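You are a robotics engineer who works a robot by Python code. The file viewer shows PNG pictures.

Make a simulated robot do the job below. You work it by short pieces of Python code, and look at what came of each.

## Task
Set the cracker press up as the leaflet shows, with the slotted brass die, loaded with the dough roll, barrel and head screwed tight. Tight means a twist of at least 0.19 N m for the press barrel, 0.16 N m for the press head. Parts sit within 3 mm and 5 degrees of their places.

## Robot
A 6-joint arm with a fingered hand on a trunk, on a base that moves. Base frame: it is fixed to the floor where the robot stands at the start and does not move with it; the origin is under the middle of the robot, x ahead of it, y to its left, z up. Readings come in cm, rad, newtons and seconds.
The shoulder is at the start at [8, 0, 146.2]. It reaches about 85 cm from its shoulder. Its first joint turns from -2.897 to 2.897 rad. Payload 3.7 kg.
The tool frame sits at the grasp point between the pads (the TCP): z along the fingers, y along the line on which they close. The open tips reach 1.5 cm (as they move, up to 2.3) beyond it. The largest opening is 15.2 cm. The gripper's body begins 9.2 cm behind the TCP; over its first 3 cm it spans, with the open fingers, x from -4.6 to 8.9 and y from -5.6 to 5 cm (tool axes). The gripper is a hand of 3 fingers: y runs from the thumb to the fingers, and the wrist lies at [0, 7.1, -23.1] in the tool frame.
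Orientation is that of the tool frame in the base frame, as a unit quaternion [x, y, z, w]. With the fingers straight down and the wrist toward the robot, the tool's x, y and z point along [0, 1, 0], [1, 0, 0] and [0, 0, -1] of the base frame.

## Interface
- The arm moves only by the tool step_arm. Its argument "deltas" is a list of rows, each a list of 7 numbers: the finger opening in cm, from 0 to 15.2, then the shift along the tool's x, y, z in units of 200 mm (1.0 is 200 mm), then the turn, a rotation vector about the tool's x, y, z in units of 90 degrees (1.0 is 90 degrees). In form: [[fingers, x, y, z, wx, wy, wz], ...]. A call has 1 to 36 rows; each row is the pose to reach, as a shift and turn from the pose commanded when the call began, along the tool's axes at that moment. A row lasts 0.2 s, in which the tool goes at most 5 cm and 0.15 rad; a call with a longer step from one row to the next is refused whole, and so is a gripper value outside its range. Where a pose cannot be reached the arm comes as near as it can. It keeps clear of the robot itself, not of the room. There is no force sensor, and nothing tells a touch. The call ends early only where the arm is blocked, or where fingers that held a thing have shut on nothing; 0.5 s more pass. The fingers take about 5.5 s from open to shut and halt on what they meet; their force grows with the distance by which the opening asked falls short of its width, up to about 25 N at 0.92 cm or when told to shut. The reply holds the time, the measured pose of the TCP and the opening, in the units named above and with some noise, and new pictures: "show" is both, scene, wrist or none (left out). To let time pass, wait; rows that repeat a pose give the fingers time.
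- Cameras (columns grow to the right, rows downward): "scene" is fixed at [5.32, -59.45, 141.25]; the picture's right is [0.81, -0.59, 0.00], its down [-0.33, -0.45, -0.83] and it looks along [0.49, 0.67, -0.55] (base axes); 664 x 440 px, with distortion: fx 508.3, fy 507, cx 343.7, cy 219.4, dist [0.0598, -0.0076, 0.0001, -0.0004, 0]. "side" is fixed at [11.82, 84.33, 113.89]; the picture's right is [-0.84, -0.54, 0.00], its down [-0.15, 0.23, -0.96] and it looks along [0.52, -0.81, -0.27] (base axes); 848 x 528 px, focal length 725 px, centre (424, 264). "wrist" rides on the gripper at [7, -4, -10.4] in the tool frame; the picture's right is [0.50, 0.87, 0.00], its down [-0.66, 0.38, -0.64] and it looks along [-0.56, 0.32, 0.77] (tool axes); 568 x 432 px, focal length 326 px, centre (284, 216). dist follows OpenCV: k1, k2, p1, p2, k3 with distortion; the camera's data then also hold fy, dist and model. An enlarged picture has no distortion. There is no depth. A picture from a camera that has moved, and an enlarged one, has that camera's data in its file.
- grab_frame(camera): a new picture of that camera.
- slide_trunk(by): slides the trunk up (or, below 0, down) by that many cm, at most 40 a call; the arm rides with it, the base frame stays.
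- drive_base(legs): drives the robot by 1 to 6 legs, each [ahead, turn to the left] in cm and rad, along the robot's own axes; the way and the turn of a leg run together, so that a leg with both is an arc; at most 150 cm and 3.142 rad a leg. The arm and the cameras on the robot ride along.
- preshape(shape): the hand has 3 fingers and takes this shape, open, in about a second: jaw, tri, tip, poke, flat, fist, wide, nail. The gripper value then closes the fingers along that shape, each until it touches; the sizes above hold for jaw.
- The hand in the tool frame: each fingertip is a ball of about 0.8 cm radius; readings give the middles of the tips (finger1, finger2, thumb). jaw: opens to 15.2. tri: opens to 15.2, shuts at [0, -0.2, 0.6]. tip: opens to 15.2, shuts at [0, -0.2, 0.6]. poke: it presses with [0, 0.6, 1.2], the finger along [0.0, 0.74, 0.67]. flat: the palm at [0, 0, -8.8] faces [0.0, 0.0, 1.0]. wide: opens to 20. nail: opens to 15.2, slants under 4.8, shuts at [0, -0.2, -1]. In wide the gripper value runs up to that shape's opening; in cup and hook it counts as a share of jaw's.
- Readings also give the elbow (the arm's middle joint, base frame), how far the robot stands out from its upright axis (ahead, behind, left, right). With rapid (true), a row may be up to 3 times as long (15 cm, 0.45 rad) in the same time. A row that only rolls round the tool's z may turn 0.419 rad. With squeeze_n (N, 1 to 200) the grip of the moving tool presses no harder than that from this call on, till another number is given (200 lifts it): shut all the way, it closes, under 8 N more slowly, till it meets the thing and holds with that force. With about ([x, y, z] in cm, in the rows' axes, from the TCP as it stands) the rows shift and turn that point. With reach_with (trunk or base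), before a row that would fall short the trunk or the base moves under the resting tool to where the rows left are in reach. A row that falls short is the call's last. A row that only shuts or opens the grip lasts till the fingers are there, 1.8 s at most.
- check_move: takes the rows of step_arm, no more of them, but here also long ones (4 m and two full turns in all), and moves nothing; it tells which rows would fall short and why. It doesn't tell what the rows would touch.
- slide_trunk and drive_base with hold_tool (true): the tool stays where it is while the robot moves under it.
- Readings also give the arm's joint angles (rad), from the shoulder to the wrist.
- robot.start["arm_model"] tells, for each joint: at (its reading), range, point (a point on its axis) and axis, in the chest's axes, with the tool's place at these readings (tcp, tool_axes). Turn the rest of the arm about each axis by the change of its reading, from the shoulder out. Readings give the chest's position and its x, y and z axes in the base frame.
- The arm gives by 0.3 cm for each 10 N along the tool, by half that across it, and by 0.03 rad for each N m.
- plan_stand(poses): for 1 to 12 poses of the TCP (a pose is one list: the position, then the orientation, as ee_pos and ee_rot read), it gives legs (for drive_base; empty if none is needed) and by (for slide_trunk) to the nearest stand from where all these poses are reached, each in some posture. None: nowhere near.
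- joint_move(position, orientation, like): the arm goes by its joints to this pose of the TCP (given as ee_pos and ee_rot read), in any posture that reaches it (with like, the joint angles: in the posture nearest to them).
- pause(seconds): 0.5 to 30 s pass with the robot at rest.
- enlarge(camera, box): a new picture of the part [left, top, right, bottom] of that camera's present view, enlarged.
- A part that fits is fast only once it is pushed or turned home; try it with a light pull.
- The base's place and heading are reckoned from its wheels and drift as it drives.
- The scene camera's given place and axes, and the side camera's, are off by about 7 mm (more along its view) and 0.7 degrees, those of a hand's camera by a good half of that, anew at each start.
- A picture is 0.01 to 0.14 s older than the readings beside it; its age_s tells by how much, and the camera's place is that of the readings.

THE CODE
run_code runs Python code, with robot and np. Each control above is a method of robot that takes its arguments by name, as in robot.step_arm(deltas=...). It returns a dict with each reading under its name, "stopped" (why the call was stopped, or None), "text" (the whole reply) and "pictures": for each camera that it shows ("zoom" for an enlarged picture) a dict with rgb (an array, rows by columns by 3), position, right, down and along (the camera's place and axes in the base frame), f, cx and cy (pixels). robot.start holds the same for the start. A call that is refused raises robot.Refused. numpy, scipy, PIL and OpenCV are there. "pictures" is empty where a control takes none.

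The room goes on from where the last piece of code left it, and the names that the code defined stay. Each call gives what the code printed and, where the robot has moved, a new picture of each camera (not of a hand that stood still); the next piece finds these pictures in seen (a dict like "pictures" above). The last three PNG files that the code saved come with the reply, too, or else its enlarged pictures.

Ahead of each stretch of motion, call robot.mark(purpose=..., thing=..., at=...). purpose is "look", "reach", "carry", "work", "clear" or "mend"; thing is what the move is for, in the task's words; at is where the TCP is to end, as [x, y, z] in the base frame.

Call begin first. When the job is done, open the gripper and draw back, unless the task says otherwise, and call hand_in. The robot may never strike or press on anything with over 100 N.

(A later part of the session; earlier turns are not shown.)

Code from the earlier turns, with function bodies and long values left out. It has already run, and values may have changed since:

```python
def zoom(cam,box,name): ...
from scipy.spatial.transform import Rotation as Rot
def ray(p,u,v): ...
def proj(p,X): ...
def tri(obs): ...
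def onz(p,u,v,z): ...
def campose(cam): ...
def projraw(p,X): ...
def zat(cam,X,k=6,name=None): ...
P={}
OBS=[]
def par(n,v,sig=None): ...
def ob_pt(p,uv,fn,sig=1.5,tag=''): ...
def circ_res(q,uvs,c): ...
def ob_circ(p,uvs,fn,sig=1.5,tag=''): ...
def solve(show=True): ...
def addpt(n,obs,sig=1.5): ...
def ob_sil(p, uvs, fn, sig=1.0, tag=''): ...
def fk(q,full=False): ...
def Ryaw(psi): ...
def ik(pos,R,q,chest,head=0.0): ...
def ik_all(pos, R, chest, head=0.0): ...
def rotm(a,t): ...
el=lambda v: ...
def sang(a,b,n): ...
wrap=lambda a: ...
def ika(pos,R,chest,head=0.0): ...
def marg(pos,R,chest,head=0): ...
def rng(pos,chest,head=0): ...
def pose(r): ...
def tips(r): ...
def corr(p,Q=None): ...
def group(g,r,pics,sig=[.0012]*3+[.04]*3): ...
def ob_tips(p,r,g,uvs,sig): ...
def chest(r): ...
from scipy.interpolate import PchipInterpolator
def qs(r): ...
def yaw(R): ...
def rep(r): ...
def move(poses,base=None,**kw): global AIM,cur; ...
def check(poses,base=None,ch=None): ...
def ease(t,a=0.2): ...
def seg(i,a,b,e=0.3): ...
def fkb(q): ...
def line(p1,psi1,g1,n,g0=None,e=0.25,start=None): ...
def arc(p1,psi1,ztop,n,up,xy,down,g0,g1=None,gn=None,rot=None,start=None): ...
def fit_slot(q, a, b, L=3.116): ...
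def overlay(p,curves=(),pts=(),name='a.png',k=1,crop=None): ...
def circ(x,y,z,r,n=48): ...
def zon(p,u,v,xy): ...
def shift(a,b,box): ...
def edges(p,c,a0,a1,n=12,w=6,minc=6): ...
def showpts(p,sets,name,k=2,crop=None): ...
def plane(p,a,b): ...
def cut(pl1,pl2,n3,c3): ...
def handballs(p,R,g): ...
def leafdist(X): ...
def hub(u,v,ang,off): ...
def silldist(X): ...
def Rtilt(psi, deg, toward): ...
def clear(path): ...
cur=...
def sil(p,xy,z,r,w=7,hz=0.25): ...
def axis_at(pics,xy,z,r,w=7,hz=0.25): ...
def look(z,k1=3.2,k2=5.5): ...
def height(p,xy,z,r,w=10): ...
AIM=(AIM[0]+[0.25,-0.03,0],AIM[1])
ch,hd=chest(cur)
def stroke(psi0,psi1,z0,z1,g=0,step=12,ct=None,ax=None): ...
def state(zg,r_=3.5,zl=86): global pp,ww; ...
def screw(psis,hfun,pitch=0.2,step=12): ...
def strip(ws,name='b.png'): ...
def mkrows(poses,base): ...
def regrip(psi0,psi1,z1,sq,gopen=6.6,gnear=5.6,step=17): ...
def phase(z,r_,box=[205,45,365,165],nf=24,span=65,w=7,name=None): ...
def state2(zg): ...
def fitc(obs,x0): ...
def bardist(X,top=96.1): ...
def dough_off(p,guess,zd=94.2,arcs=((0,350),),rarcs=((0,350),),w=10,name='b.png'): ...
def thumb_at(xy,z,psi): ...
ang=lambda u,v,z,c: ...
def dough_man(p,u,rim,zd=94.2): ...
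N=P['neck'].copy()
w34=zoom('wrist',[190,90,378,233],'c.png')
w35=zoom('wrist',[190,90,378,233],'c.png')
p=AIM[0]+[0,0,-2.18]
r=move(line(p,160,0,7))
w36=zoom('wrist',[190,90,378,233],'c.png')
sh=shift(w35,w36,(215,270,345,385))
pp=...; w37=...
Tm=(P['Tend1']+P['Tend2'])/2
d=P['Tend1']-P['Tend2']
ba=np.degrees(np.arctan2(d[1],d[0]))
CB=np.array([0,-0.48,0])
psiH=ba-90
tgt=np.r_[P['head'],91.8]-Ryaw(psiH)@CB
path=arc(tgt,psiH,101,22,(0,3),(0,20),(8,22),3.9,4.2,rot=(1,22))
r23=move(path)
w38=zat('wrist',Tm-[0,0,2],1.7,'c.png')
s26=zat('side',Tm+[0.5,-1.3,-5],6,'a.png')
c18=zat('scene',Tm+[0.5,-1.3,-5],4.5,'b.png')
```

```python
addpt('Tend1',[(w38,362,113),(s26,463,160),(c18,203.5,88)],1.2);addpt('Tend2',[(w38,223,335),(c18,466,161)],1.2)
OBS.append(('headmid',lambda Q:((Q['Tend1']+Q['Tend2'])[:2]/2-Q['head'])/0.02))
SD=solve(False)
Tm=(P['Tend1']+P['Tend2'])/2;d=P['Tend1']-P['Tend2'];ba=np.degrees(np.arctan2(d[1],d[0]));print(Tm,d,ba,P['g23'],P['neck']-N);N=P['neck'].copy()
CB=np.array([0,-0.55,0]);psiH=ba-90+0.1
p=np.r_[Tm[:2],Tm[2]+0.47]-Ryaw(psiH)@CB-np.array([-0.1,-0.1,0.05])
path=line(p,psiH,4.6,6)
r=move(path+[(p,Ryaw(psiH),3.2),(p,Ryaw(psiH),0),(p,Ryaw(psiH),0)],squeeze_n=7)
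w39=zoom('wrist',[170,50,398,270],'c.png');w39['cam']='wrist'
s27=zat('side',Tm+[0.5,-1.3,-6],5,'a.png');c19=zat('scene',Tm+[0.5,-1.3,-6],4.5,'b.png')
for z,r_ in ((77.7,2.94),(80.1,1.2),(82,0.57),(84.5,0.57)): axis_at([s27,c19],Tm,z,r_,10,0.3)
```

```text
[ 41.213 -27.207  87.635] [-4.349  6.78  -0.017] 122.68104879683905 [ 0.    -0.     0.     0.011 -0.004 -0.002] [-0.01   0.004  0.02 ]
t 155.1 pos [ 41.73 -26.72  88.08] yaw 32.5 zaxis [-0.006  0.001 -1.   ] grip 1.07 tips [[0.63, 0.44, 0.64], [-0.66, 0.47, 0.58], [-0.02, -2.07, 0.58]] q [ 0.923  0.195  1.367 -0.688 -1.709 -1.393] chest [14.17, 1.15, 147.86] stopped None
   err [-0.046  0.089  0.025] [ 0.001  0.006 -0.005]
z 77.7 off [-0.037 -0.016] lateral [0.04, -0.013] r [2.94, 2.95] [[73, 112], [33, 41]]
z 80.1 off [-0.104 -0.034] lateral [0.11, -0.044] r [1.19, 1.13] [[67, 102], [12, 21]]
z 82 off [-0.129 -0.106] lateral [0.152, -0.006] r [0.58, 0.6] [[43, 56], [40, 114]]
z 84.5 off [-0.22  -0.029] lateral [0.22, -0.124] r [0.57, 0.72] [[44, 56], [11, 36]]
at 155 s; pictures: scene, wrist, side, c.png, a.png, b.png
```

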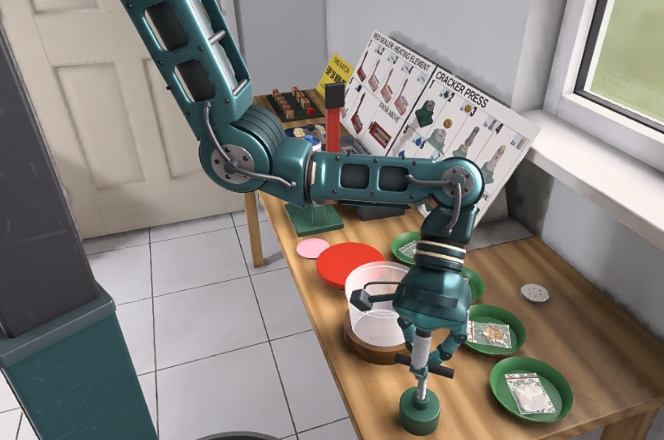

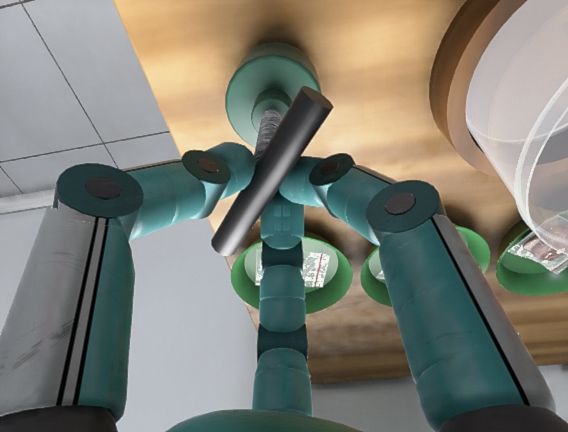

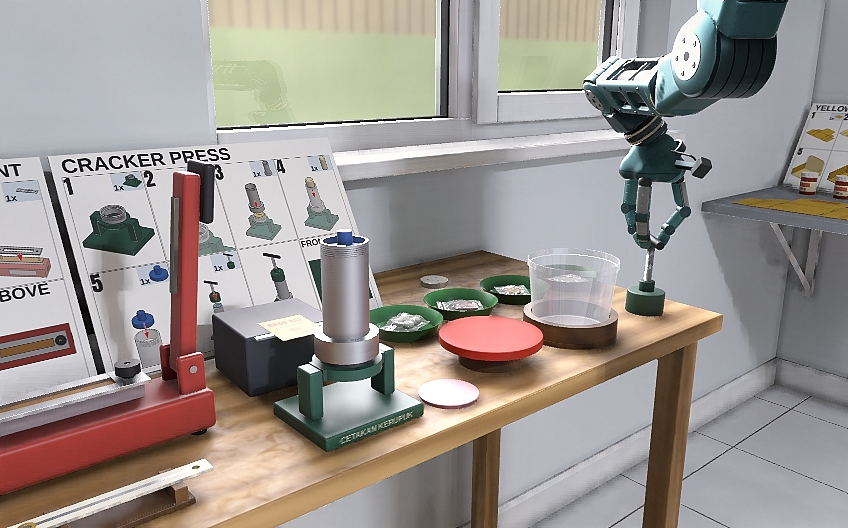

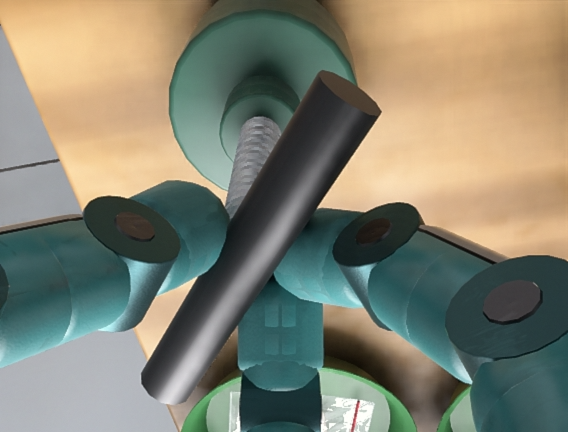

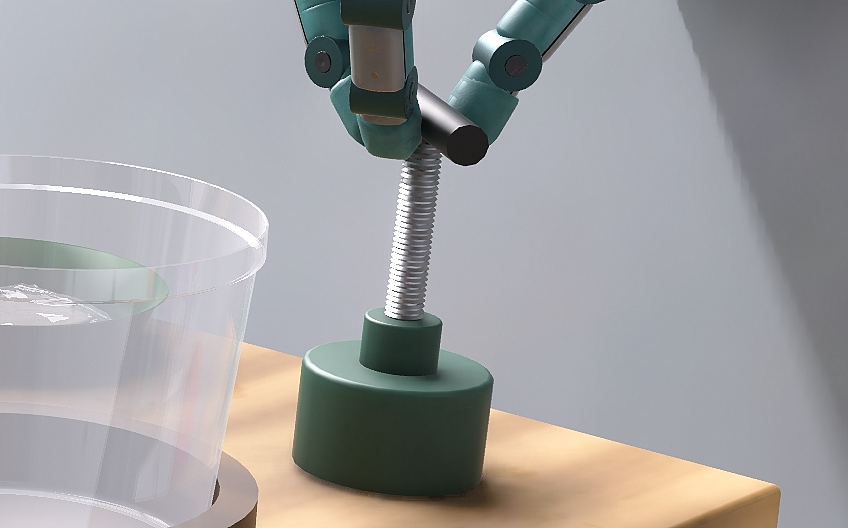

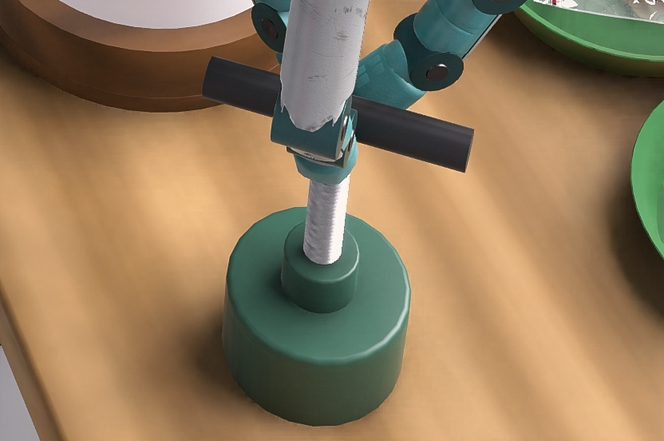

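```python
robot.mark(purpose='carry',thing='press head',at=[N[0],N[1],107])
r=move(line(AIM[0]+[0,0,2],psiH,0,4))
w40=zoom('wrist',[170,50,398,270],'c.png');w40['cam']='wrist';print(shift(w39,w40,(300,60,390,160)),shift(w39,w40,(165,5,300,150)))
s28=zat('side',Tm+[0.5,-1.3,-4],5,'a.png');c20=zat('scene',Tm+[0.5,-1.3,-4],4.5,'b.png')
for z,r_ in ((79.7,2.94),(82.1,1.2),(84,0.57),(85,0.57)): axis_at([s28,c20],Tm,z,r_,10,0.3)
```

```text
t 156.2 pos [ 41.69 -26.86  90.05] yaw 32.5 zaxis [-0.006  0.001 -1.   ] grip 1.07 tips [[0.63, 0.44, 0.64], [-0.66, 0.47, 0.58], [-0.02, -2.07, 0.58]] q [ 0.927  0.19   1.449 -0.696 -1.766 -1.445] chest [14.18, 1.13, 147.86] stopped None
   err [-0.086 -0.051 -0.005] [ 0.001  0.006 -0.005]
[0.22  0.14  0.982] [6.764 2.968 0.931]
z 79.7 off [0.153 0.006] lateral [-0.149, 0.097] r [2.95, 2.94] [[53, 90], [73, 59]]
z 82.1 off [ 0.031 -0.046] lateral [-0.018, 0.055] r [1.19, 1.11] [[60, 105], [11, 17]]
z 84 off [-0.034 -0.144] lateral [0.069, 0.085] r [0.57, 0.6] [[36, 52], [35, 108]]
z 85 off [-0.087 -0.19 ] lateral [0.133, 0.084] r [0.57, 0.6] [[43, 54], [23, 67]]
at 156 s; pictures: scene, wrist, side, c.png, a.png, b.png
```

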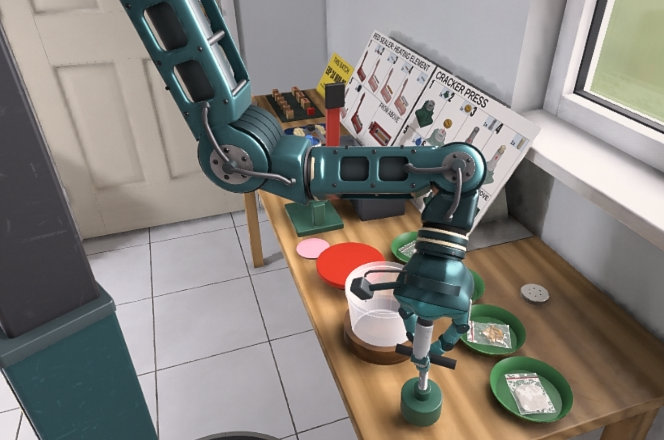

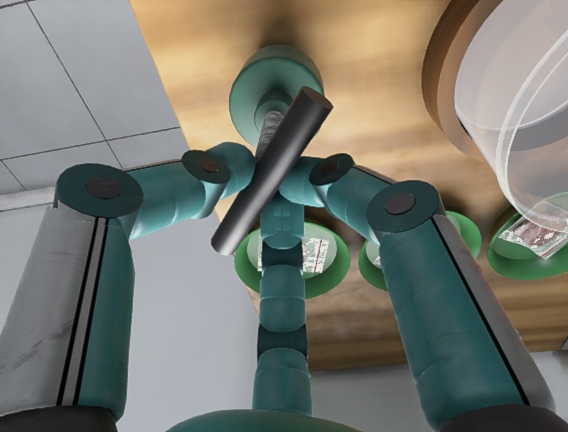

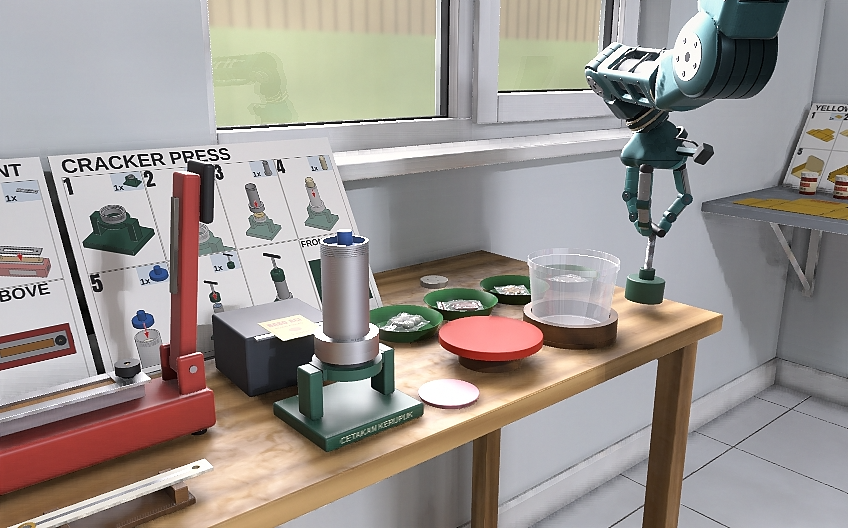

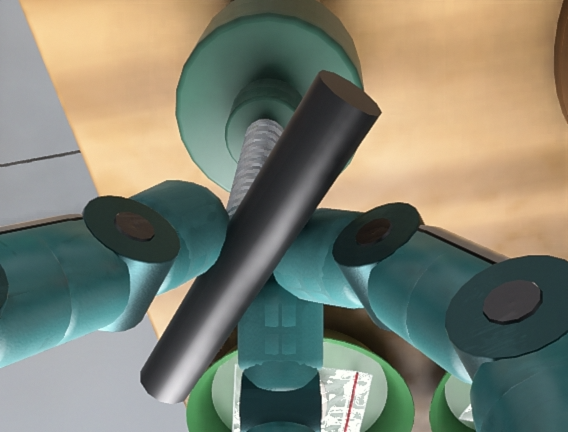

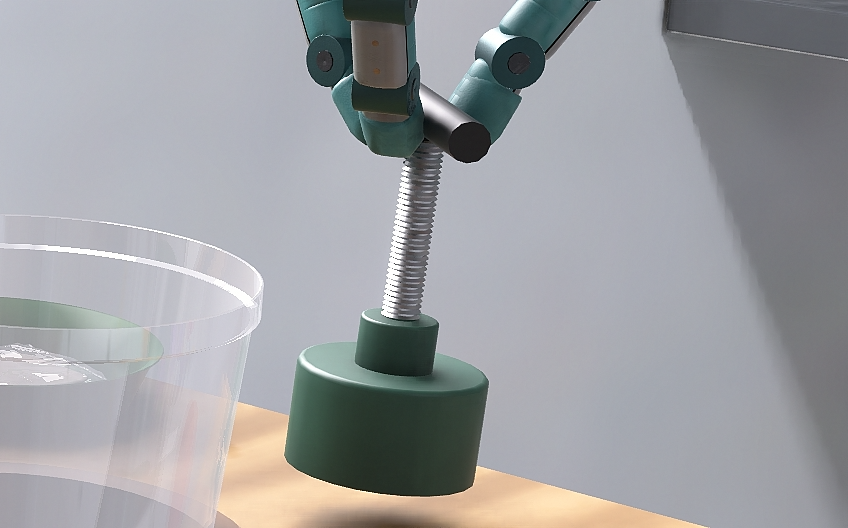

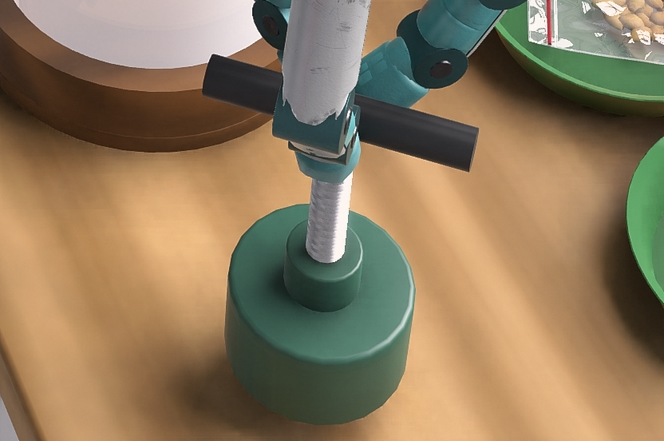

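```python
pt,Rt=pose(cur)
a=np.array([0.045,0.036,-1]);a/=np.linalg.norm(a)
bot=np.array([Tm[0]+0.153,Tm[1]+0.006,79.7])+a*(79.7-(P['zt'][0]+2.02))
HA=Rt.T@a;HB=Rt.T@(bot-pt);print(HA,HB)
def headpose(xyz,psi):
    R=Ryaw(psi);v=np.cross(R@HA,[0,0,-1.]);R=Rot.from_rotvec(v).as_matrix()@R
    return np.array(xyz)-R@HB,R
pT,RT=headpose([N[0],N[1],98.0],163.5);print(pT,RT[:,2])
path=arc(pT,RT,111.2,36,(0,20),(9,35),(31,36),0,rot=(0,33))
for p,R,g in path[::2]:
    b=p+R@HB;print(b,'tub',round(np.hypot(b[0]-47.6,b[1]+11)-7.5-3,1),'barrel',round(np.hypot(*(b[:2]-N[:2]))-5.5,1))
check(path)
```

```text
[0.002 0.062 0.998] [-0.155 -0.308 11.977]
[ 57.322  27.281 109.935] [ 0.06  -0.016 -0.998]
[ 41.603 -27.11   78.204] tub 6.7 barrel 51.3
[ 41.623 -27.14   79.211] tub 6.7 barrel 51.3
[ 41.668 -27.195  81.226] tub 6.7 barrel 51.4
[ 41.745 -27.269  84.123] tub 6.8 barrel 51.4
[ 41.843 -27.335  87.147] tub 6.8 barrel 51.4
[ 42.169 -26.622  90.171] tub 6.0 barrel 50.7
[ 42.94  -24.365  93.195] tub 3.7 barrel 48.3
[ 44.153 -20.564  96.094] tub -0.3 barrel 44.3
[ 45.801 -15.226  98.112] tub -5.9 barrel 38.7
[47.623 -9.251 99.123] tub -8.8 barrel 32.5
[49.438 -3.257 99.253] tub -2.5 barrel 26.2
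[51.243  2.755 99.256] tub 3.7 barrel 19.9
[53.035  8.782 99.26 ] tub 10.0 barrel 13.6
[54.81  14.821 99.262] tub 16.3 barrel 7.3
[56.381 20.228 99.264] tub 21.9 barrel 1.7
[57.495 24.089 99.265] tub 26.0 barrel -2.3
[58.157 26.392 98.813] tub 28.4 barrel -4.7
[58.376 27.154 98.121] tub 29.1 barrel -5.5
36 rows; max step 3.16 cm 0.086 rad margins [ 0.25  0.25  0.25  0.25  0.25  0.26  0.26  0.27  0.28  0.29  0.28  0.26
  0.23  0.19  0.15  0.1   0.06  0.02 -0.01 -0.02 -0.03 -0.03 -0.03 -0.03
 -0.01  0.01  0.03  0.06  0.09  0.12  0.14  0.16  0.17  0.19  0.2   0.2 ]
would fall short: row 20, 21, 22, 23, 24, 25 (row 20: joint 3, 5 at its end (1 is at the shoulder); short by 2.2 cm and 0.052 rad; another posture of the arm reaches the last pose; with reach_with the robot looks for a place from which the rows are in reach)
fingertips at the last pose, as now bent (base frame): [[56.8, 26.8, 109.2], [57.2, 28.1, 109.3], [59.4, 26.7, 109.5]]
at 156 s; pictures: scene, wrist, side
```

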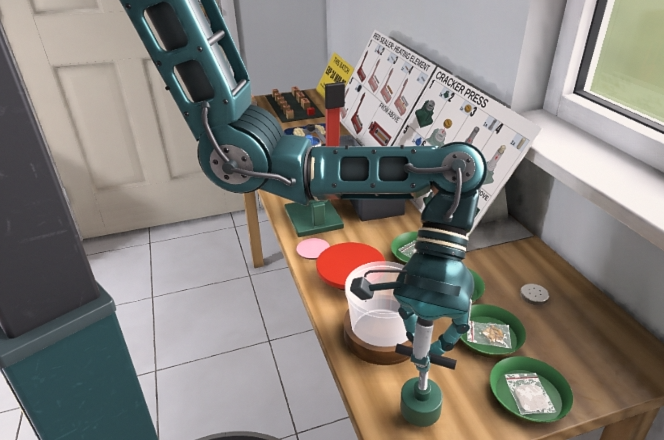

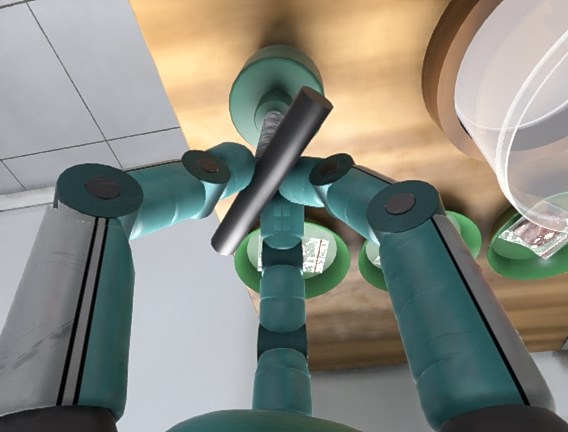

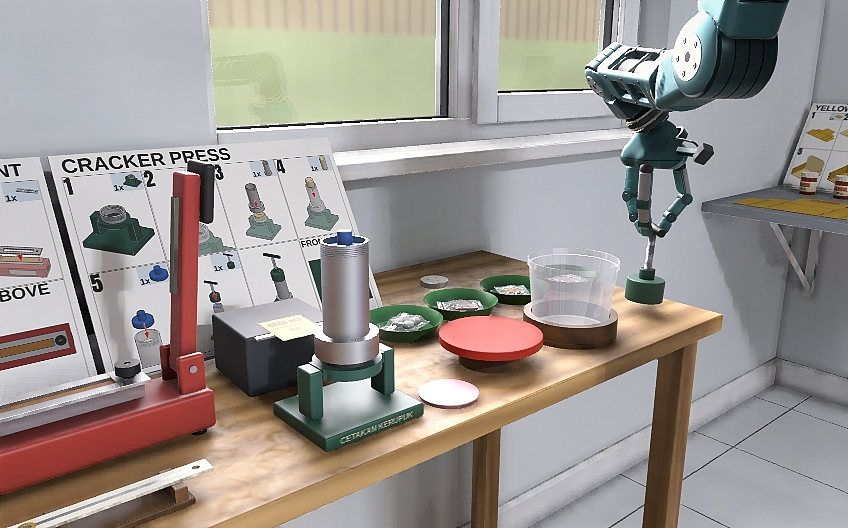

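```python
path0=arc(pT,RT,111.2,36,(0,20),(9,35),(31,36),0,rot=(0,31))
z0=AIM[0][2]
zf=PchipInterpolator([0,1,3,12,16,22,29,31,35,36],[z0,z0+0.25,z0+1.7,101.6,104,106.8,111,111.2,pT[2]+0.15,pT[2]])
path=[(np.r_[p[:2],zf(i+1)],R,g) for i,(p,R,g) in enumerate(path0)]
ok=True
for p,R,g in path:
    b=p+R@HB
    if np.hypot(b[0]-47.6,b[1]+11)-10.5<3 and b[2]<89.3: ok=False;print('tub',b)
    if np.hypot(*(b[:2]-N[:2]))-5.5<3 and b[2]<97.9: ok=False;print('barrel',b)
check(path)
assert ok and min(marg(p,R,ch,hd) for p,R,g in path)>0.05
r24=move(path)
w41=zoom('wrist',[170,30,398,270],'c.png');w41['cam']='wrist'
pp=look(100.5,3.5,6)
for z,r_ in ((94,2.52),(98.8,2.94),(100.6,2.94),(102.1,1.2),(104,0.57),(105,0.57),(106,0.57),(107,0.57)): axis_at(pp,N,z,r_,10,0.3)
```

```text
36 rows; max step 3.18 cm 0.092 rad margins [0.24 0.24 0.23 0.24 0.25 0.26 0.29 0.31 0.33 0.34 0.35 0.36 0.36 0.36
 0.31 0.26 0.21 0.18 0.15 0.14 0.13 0.14 0.15 0.14 0.12 0.11 0.11 0.11
 0.12 0.14 0.15 0.16 0.17 0.19 0.2  0.2 ]
every row is in reach
fingertips at the last pose, as now bent (base frame): [[56.8, 26.8, 109.2], [57.2, 28.1, 109.3], [59.4, 26.7, 109.5]]
t 163.7 pos [ 57.45  27.29 109.99] yaw 163.7 zaxis [ 0.056 -0.015 -0.998] grip 1.07 tips [[0.63, 0.44, 0.64], [-0.66, 0.47, 0.58], [-0.02, -2.07, 0.58]] q [-0.637  0.408  1.89  -0.668 -1.81  -2.403] chest [14.2, 1.21, 147.86] stopped None
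   err [0.128 0.009 0.055] [0.    0.003 0.004]
z 94 off [ 0.006 -0.012] lateral [0.003, 0.011] r [2.52, 2.53] [[89, 58], [23, 98]]
z 98.8 off [-0.216  0.22 ] lateral [0.03, -0.299] r [3.19, 2.95] [[4, 6], [72, 26]]
z 100.6 off [-0.243  0.038] lateral [0.165, -0.227] r [3.04, 2.97] [[23, 7], [36, 43]]
z 102.1 off [-0.251 -0.117] lateral [0.269, -0.152] r [1.21, 1.19] [[1, 16], [17, 41]]
z 104 off [-0.133  0.045] lateral [0.076, -0.137] r [0.7, 0.58] [[26, 53], [30, 115]]
z 105 off [-0.069  0.09 ] lateral [-0.003, -0.106] r [0.8, 0.58] [[25, 59], [20, 113]]
z 106 off [-0.169 -0.112] lateral [0.202, -0.085] r [0.52, 0.58] [[28, 35], [45, 105]]
z 107 off [-0.145 -0.113] lateral [0.184, -0.064] r [0.53, 0.58] [[22, 36], [65, 89]]
at 164 s; pictures: scene, wrist, side, c.png, a.png, b.png
```

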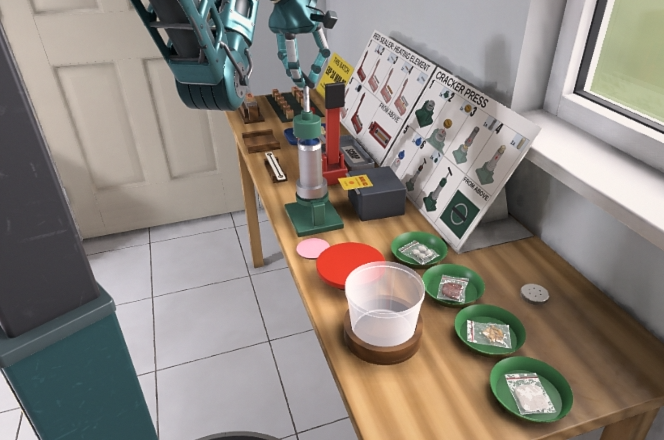

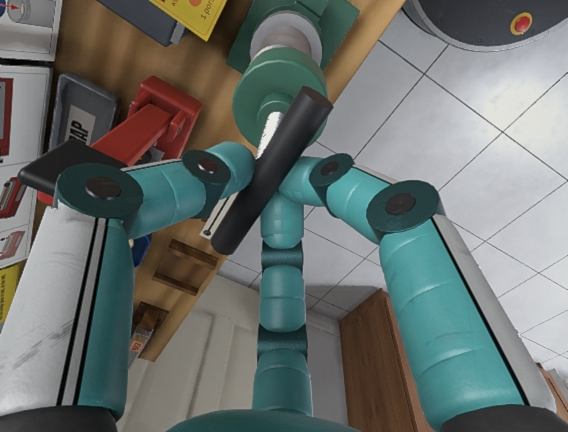

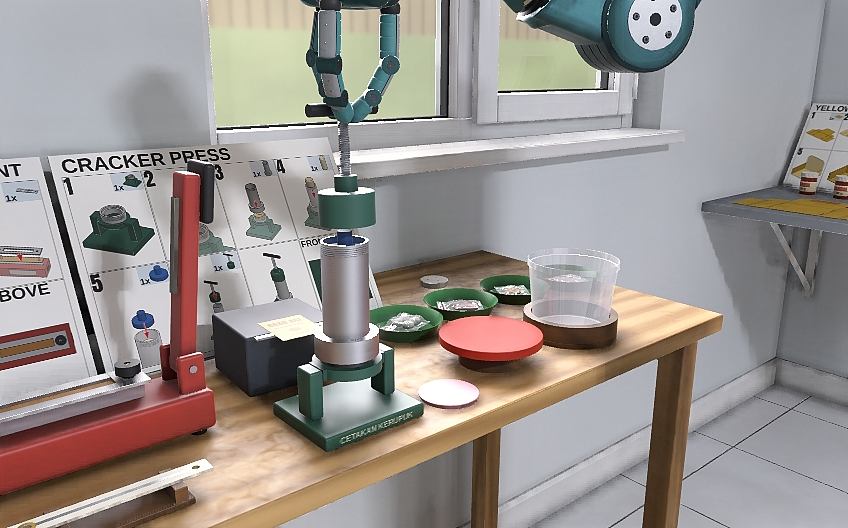

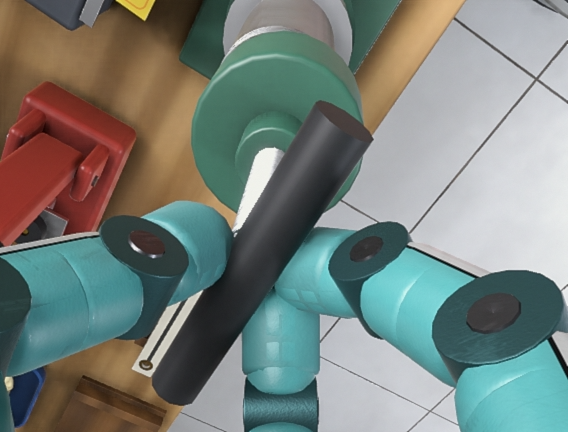

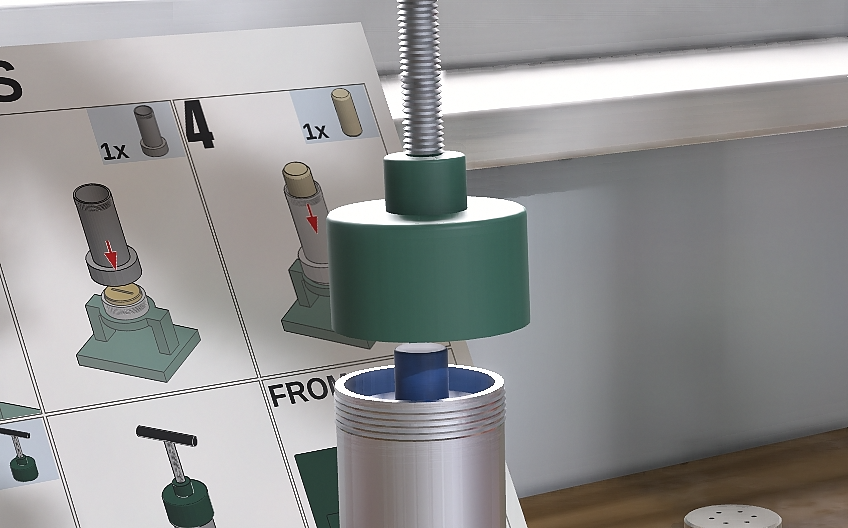

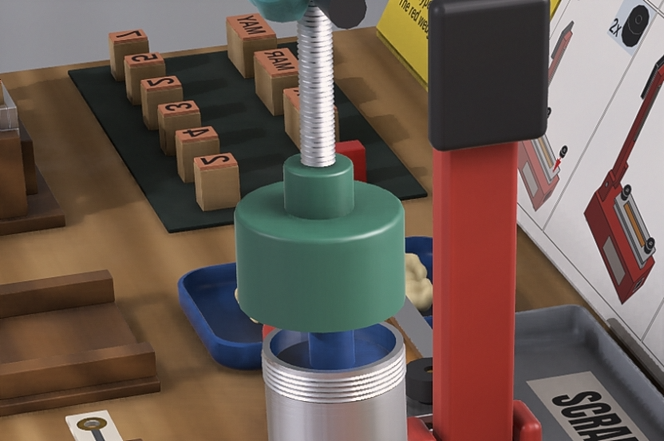

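```python
def headaxis(pp,zb,guess,w=5):
    zs=[];xy=[];ws=[]
    for dz,r_,wt in ((0.6,2.95,2),(1.6,2.95,2),(2.7,2.95,2),(4.1,1.2,1),(6,0.58,1),(7,0.58,1),(8,0.58,1),(9,0.58,1)):
        g=N[:2]+guess(dz);zs.append(dz);xy.append(axis_at(pp,g,zb+dz,r_,w,0.3)-N[:2]);ws.append(wt)
    co=np.polyfit(zs,np.array(xy),1,w=ws);print('lean',co[0],'bottom off',co[1]);return co
pp=look(101.8,4,6.5)
co=headaxis(pp,98.05,lambda dz:np.array([-0.45,-0.05])+dz*np.array([0.035,-0.005]))
co=headaxis(pp,98.05,lambda dz:co[1]+dz*co[0],4)
print([height(p,np.r_[N[:2]+co[1],0],98.05,2.95,8) for p in pp])
```

```text
z 98.65 off [ 0.015 -0.039] lateral [0.013, 0.033] r [2.94, 2.96] [[37, 64], [35, 34]]
z 99.65 off [-0.004 -0.081] lateral [0.054, 0.039] r [2.91, 2.97] [[21, 65], [23, 59]]
z 100.75 off [-0.008 -0.076] lateral [0.054, 0.032] r [2.91, 2.96] [[20, 64], [36, 38]]
z 102.15 off [-0.006 -0.058] lateral [0.041, 0.026] r [1.18, 1.22] [[67, 34], [20, 39]]
z 104.05 off [-0.006 -0.041] lateral [0.03, 0.016] r [0.51, 0.58] [[12, 39], [31, 115]]
z 105.05 off [-0.014 -0.047] lateral [0.04, 0.013] r [0.51, 0.58] [[17, 46], [19, 111]]
z 106.05 off [-0.01  -0.016] lateral [0.018, 0.0] r [0.53, 0.58] [[26, 37], [38, 104]]
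z 107.05 off [-0.015 -0.006] lateral [0.015, -0.009] r [0.52, 0.58] [[24, 35], [63, 85]]
lean [ 0.032 -0.   ] bottom off [-0.444 -0.121]
z 98.65 off [0.008 0.032] lateral [-0.026, -0.01] r [2.94, 2.95] [[37, 64], [31, 36]]
z 99.65 off [-0.006 -0.017] lateral [0.015, 0.003] r [2.91, 2.97] [[21, 65], [24, 56]]
z 100.75 off [-0.004 -0.019] lateral [0.015, 0.006] r [2.91, 2.96] [[20, 64], [35, 38]]
z 102.15 off [-0.001 -0.002] lateral [0.003, 0.0] r [1.19, 1.22] [[66, 34], [20, 37]]
z 104.05 off [0.008 0.007] lateral [-0.01, 0.003] r [0.5, 0.58] [[12, 39], [31, 115]]
z 105.05 off [-0.005 -0.014] lateral [0.013, 0.003] r [0.51, 0.58] [[20, 47], [18, 110]]
z 106.05 off [0.003 0.017] lateral [-0.013, -0.006] r [0.53, 0.58] [[26, 37], [39, 105]]
z 107.05 off [0.006 0.021] lateral [-0.018, -0.006] r [0.53, 0.58] [[24, 35], [64, 86]]
lean [ 0.032 -0.   ] bottom off [-0.444 -0.12 ]
[(98.054, 13), (98.021, 12)]
at 164 s; pictures: a.png, b.png
```

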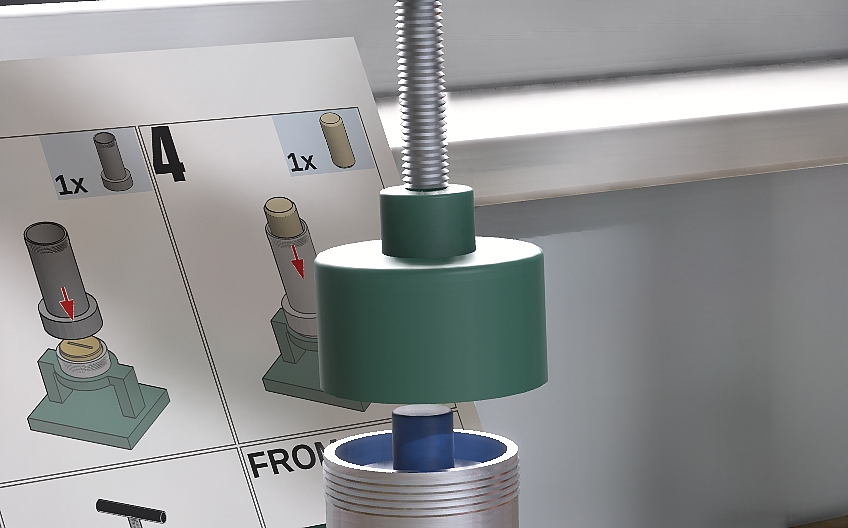

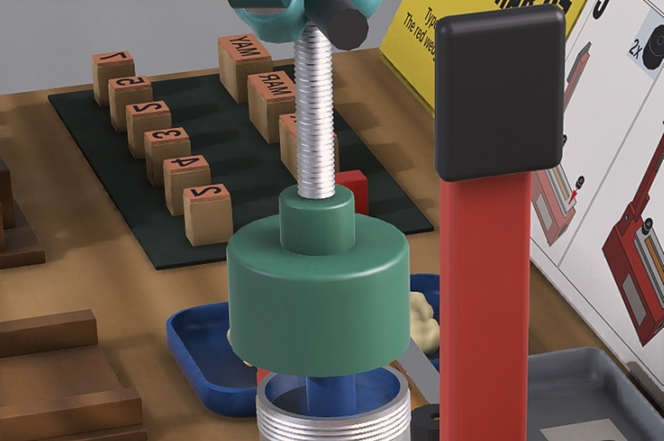

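```python
def fix(co,zb,dz,n=4,gain=1.0):
    b=np.r_[N[:2]+co[1],zb];up=np.r_[co[0]*gain,1];up/=np.linalg.norm(up)
    G=Rot.from_rotvec(np.cross(up,[0,0,1.])).as_matrix()
    p=np.r_[N[:2],zb+dz]+G@(AIM[0]-b)
    return move(line(p,G@AIM[1],0,n))
r=fix(co,98.04,-1.5,5)
w42=zoom('wrist',[170,30,398,270],'c.png');w42['cam']='wrist';print(shift(w41,w42,(295,90,380,190)),shift(w41,w42,(195,60,290,190)))
pp=look(100.5,4,6.5)
co=headaxis(pp,96.54,lambda dz:np.zeros(2),8)
co=headaxis(pp,96.54,lambda dz:co[1]+dz*co[0],4)
```

```text
t 164.9 pos [ 57.33  27.34 108.41] yaw 163.6 zaxis [ 0.089 -0.018 -0.996] grip 1.07 tips [[0.63, 0.44, 0.64], [-0.66, 0.47, 0.58], [-0.02, -2.07, 0.58]] q [-0.653  0.368  1.874 -0.688 -1.749 -2.356] chest [14.19, 1.19, 147.86] stopped None
   err [-0.051 -0.064  0.001] [-0.003  0.003  0.003]
[0.222 0.346 0.889] [1.581 0.575 0.96 ]
z 97.14 off [-0.173 -0.079] lateral [0.184, -0.106] r [2.94, 2.96] [[48, 69], [64, 19]]
z 98.14 off [-0.169 -0.074] lateral [0.178, -0.105] r [2.94, 2.94] [[35, 63], [68, 26]]
z 99.24 off [-0.061 -0.211] lateral [0.18, 0.059] r [2.95, 3.12] [[34, 69], [40, 30]]
z 100.64 off [-0.133 -0.129] lateral [0.185, -0.045] r [1.19, 1.19] [[78, 68], [19, 27]]
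z 102.54 off [-0.114 -0.069] lateral [0.132, -0.061] r [0.53, 0.59] [[35, 47], [78, 125]]
z 103.54 off [-0.111 -0.077] lateral [0.135, -0.054] r [0.53, 0.58] [[35, 45], [45, 111]]
z 104.54 off [-0.018  0.05 ] lateral [-0.018, -0.041] r [0.7, 0.58] [[19, 60], [26, 117]]
z 105.54 off [-0.089 -0.078] lateral [0.118, -0.035] r [0.53, 0.58] [[36, 38], [39, 123]]
lean [0.012 0.007] bottom off [-0.161 -0.126]
z 97.14 off [-0.022  0.04 ] lateral [-0.008, -0.04] r [2.94, 2.96] [[49, 69], [63, 19]]
z 98.14 off [-0.027  0.038] lateral [-0.003, -0.043] r [2.94, 2.94] [[35, 63], [59, 28]]
z 99.24 off [-0.054  0.043] lateral [0.015, -0.069] r [2.95, 2.94] [[34, 68], [42, 17]]
z 100.64 off [-0.025 -0.034] lateral [0.041, -0.003] r [1.19, 1.18] [[81, 68], [19, 25]]
z 102.54 off [-0.03   0.013] lateral [0.015, -0.032] r [0.53, 0.59] [[35, 47], [79, 126]]
z 103.54 off [-0.035 -0.001] lateral [0.028, -0.029] r [0.53, 0.58] [[35, 45], [48, 111]]
z 104.54 off [-0.045 -0.025] lateral [0.051, -0.025] r [0.54, 0.59] [[8, 60], [27, 116]]
z 105.54 off [-0.04  -0.011] lateral [0.038, -0.028] r [0.53, 0.58] [[34, 38], [37, 124]]
lean [ 0.011 -0.001] bottom off [-0.191 -0.077]
at 165 s; pictures: scene, wrist, side, c.png, a.png, b.png
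```

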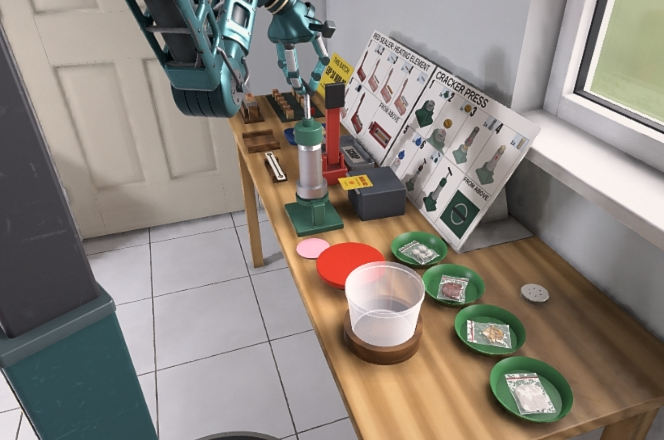

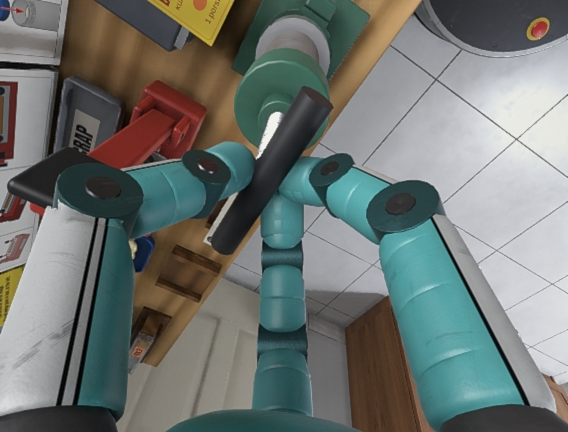

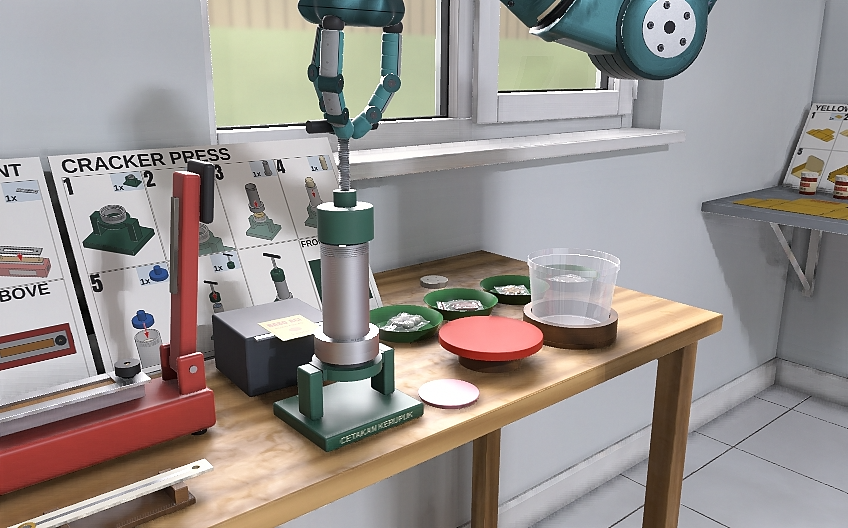

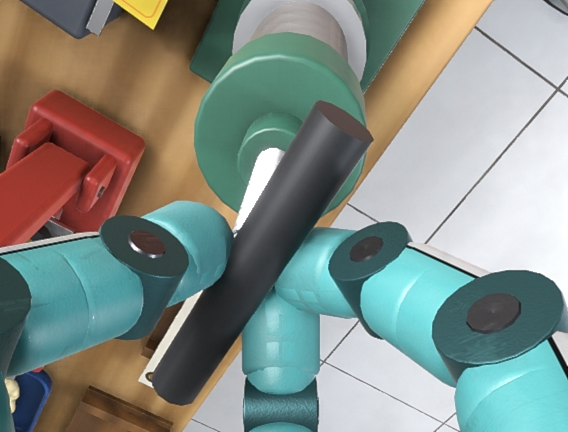

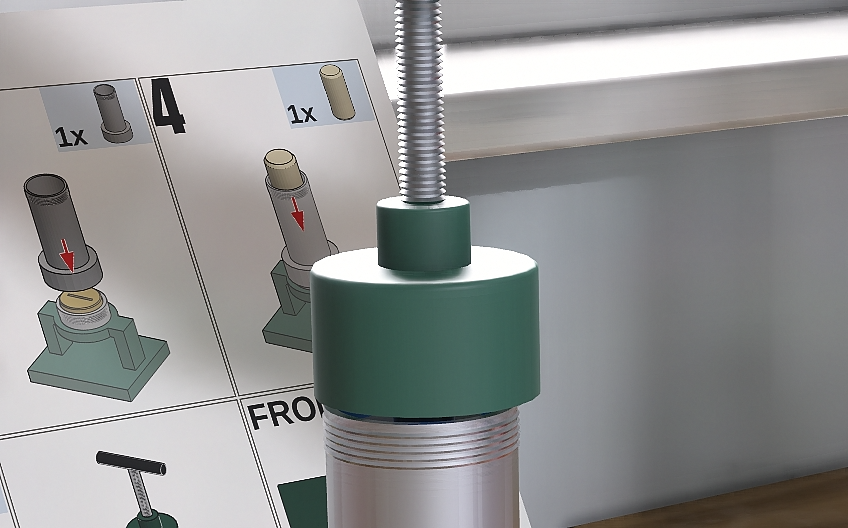

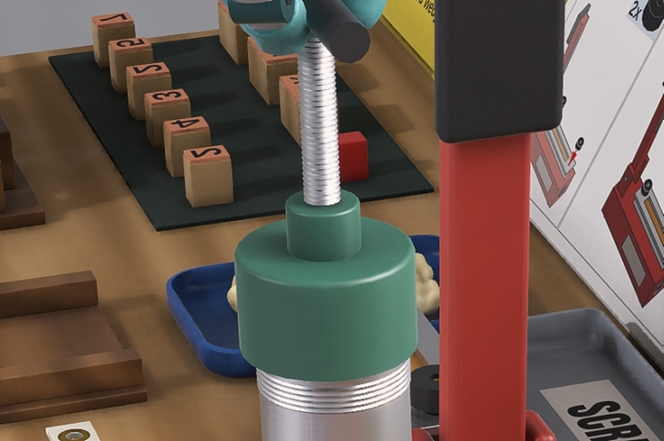

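```python
co2=np.array([co[0]+[0.004,-0.001],co[1]+[-0.05,0.012]])
b=np.r_[N[:2]+co2[1],96.54];up=np.r_[co2[0],1];up/=np.linalg.norm(up)
G_=Rot.from_rotvec(np.cross(up,[0,0,1.])).as_matrix();p=np.r_[N[:2],96.54]+G_@(AIM[0]-b);R=G_@AIM[1]
r=move([(p+[0,0,-d],R,0) for d in (0.05,0.15,0.35,0.6,0.8,0.9)])
w43=zoom('wrist',[170,30,398,270],'c.png');w43['cam']='wrist';print(shift(w42,w43,(295,90,380,190)),shift(w42,w43,(195,60,290,190)))
pp=look(99.5,4,6.5)
co=headaxis(pp,95.7,lambda dz:np.zeros(2),4)
print([height(p,N,95.7,2.95,8) for p in pp])
```

```text
t 166.5 pos [ 57.5   27.35 107.53] yaw 163.7 zaxis [ 0.103 -0.018 -0.995] grip 1.07 tips [[0.63, 0.44, 0.64], [-0.66, 0.47, 0.58], [-0.02, -2.07, 0.58]] q [-0.658  0.349  1.862 -0.695 -1.714 -2.328] chest [14.2, 1.22, 147.86] stopped None
   err [ 0.052 -0.138  0.034] [-0.     0.004  0.004]
[0.324 0.733 0.886] [ 0.668 -1.252  0.991]
z 96.3 off [0.11  0.001] lateral [-0.086, 0.093] r [2.95, 2.96] [[41, 36], [57, 21]]
z 97.3 off [0.094 0.02 ] lateral [-0.086, 0.069] r [2.95, 2.98] [[43, 50], [53, 27]]
z 98.4 off [0.103 0.004] lateral [-0.083, 0.085] r [2.94, 2.94] [[28, 71], [87, 19]]
z 99.8 off [ 0.1   -0.025] lateral [-0.062, 0.098] r [1.19, 1.19] [[75, 74], [19, 22]]
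z 101.7 off [ 0.027 -0.074] lateral [0.026, 0.061] r [0.52, 0.58] [[42, 55], [81, 132]]
z 102.7 off [ 0.047 -0.022] lateral [-0.023, 0.051] r [0.58, 0.59] [[40, 34], [86, 134]]
z 103.7 off [ 0.043 -0.021] lateral [-0.02, 0.048] r [0.59, 0.58] [[29, 36], [63, 123]]
z 104.7 off [ 0.029 -0.044] lateral [0.005, 0.048] r [0.53, 0.58] [[33, 46], [30, 131]]
lean [-0.01  -0.007] bottom off [0.118 0.017]
[(94.068, 6), (95.591, 15)]
at 167 s; pictures: scene, wrist, side, c.png, a.png, b.png
```

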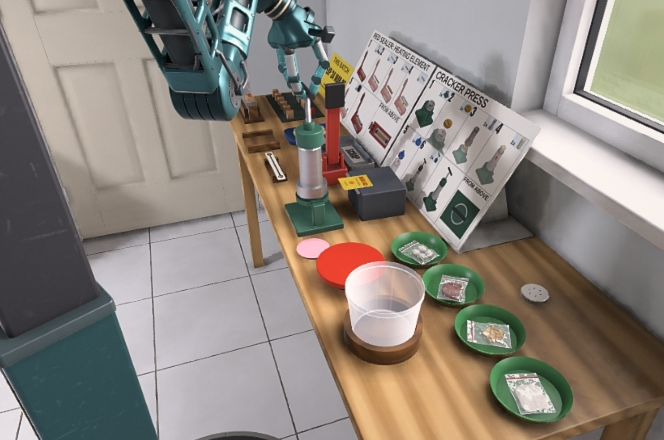

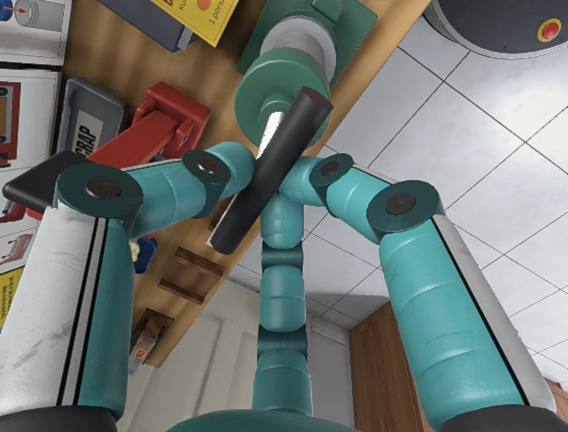

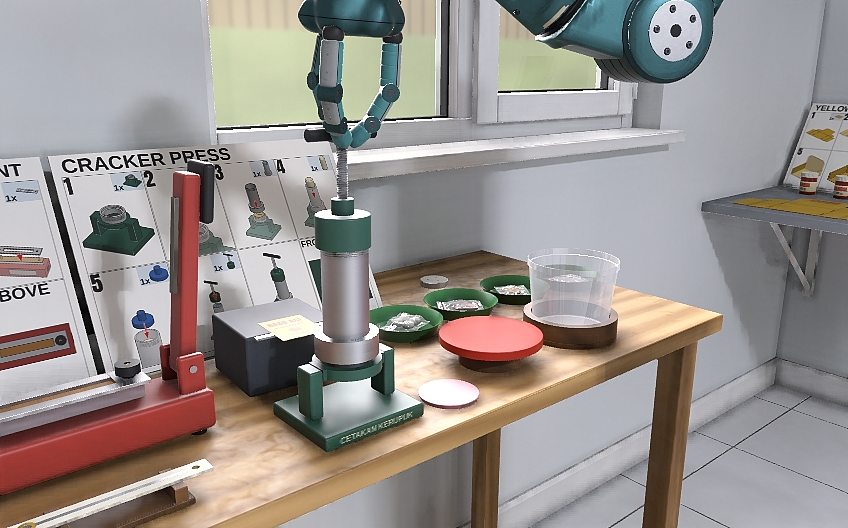

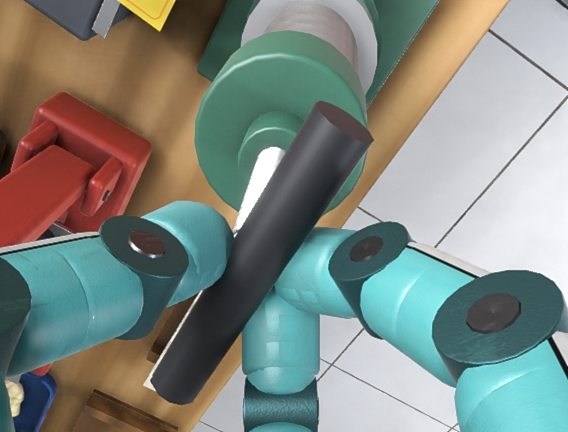

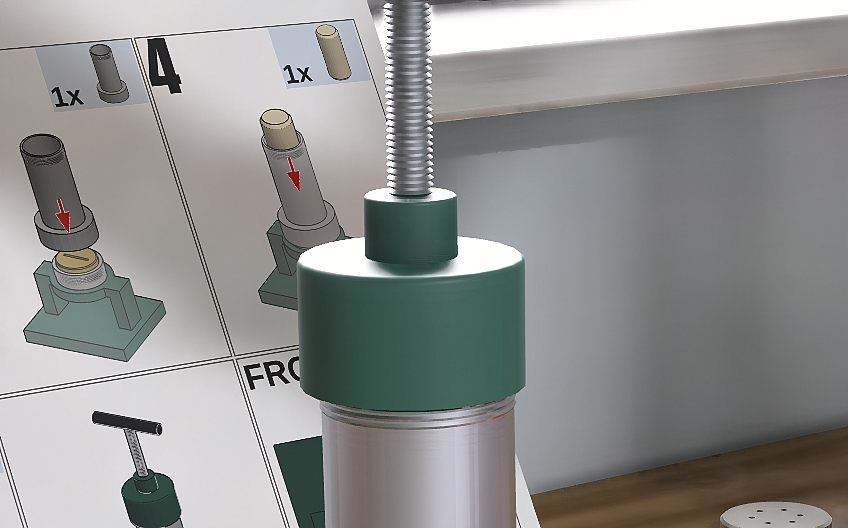

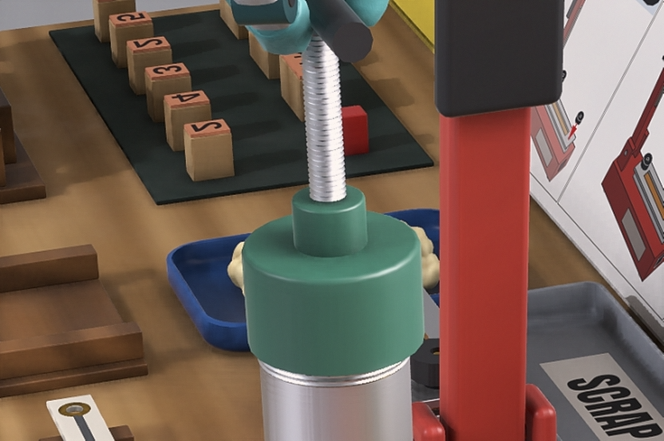

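```python
r=move(line(AIM[0]+[-0.05,0.05,-0.6],AIM[1],0,3))
w44=zoom('wrist',[170,30,398,270],'c.png');w44['cam']='wrist';print(shift(w43,w44,(295,90,380,190)),shift(w43,w44,(195,60,290,190)))
pp=look(99,4,6.5)
co=headaxis(pp,95.1,lambda dz:np.zeros(2),4)
pp=look(97,6,10)
print([height(p,N,95.05,2.95,8) for p in pp])
```

```text
t 167.4 pos [ 57.55  27.44 107.21] yaw 163.5 zaxis [ 0.108 -0.011 -0.994] grip 1.12 tips [[0.62, 0.26, 0.59], [-0.66, 0.47, 0.58], [-0.02, -2.07, 0.58]] q [-0.661  0.342  1.857 -0.696 -1.7   -2.316] chest [14.17, 1.13, 147.87] stopped None
   err [ 0.152 -0.098  0.314] [ 0.006 -0.002  0.002]
[-0.617  2.936  0.951] [0.963 1.66  0.961]
z 95.7 off [-0.004  0.005] lateral [0.0, -0.007] r [2.94, 2.96] [[62, 64], [75, 41]]
z 96.7 off [-0.002  0.003] lateral [0.0, -0.003] r [2.94, 2.96] [[47, 79], [63, 20]]
z 97.8 off [-0.006  0.016] lateral [-0.005, -0.013] r [2.94, 2.93] [[27, 68], [38, 25]]
z 99.2 off [-0.011 -0.011] lateral [0.015, -0.003] r [1.19, 1.22] [[128, 124], [17, 23]]
z 101.1 off [-0.009 -0.002] lateral [0.008, -0.006] r [0.59, 0.59] [[38, 47], [72, 112]]
z 102.1 off [-0.017 -0.028] lateral [0.031, 0.0] r [0.56, 0.59] [[31, 65], [91, 135]]
z 103.1 off [0.02  0.039] lateral [-0.041, -0.003] r [0.53, 0.58] [[23, 56], [73, 119]]
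z 104.1 off [0.034 0.043] lateral [-0.053, 0.006] r [0.55, 0.58] [[16, 51], [47, 136]]
lean [0.002 0.002] bottom off [-0.009  0.002]
[(95.084, 10), (95.199, 12)]
at 167 s; pictures: scene, wrist, side, c.png, a.png, b.png
```

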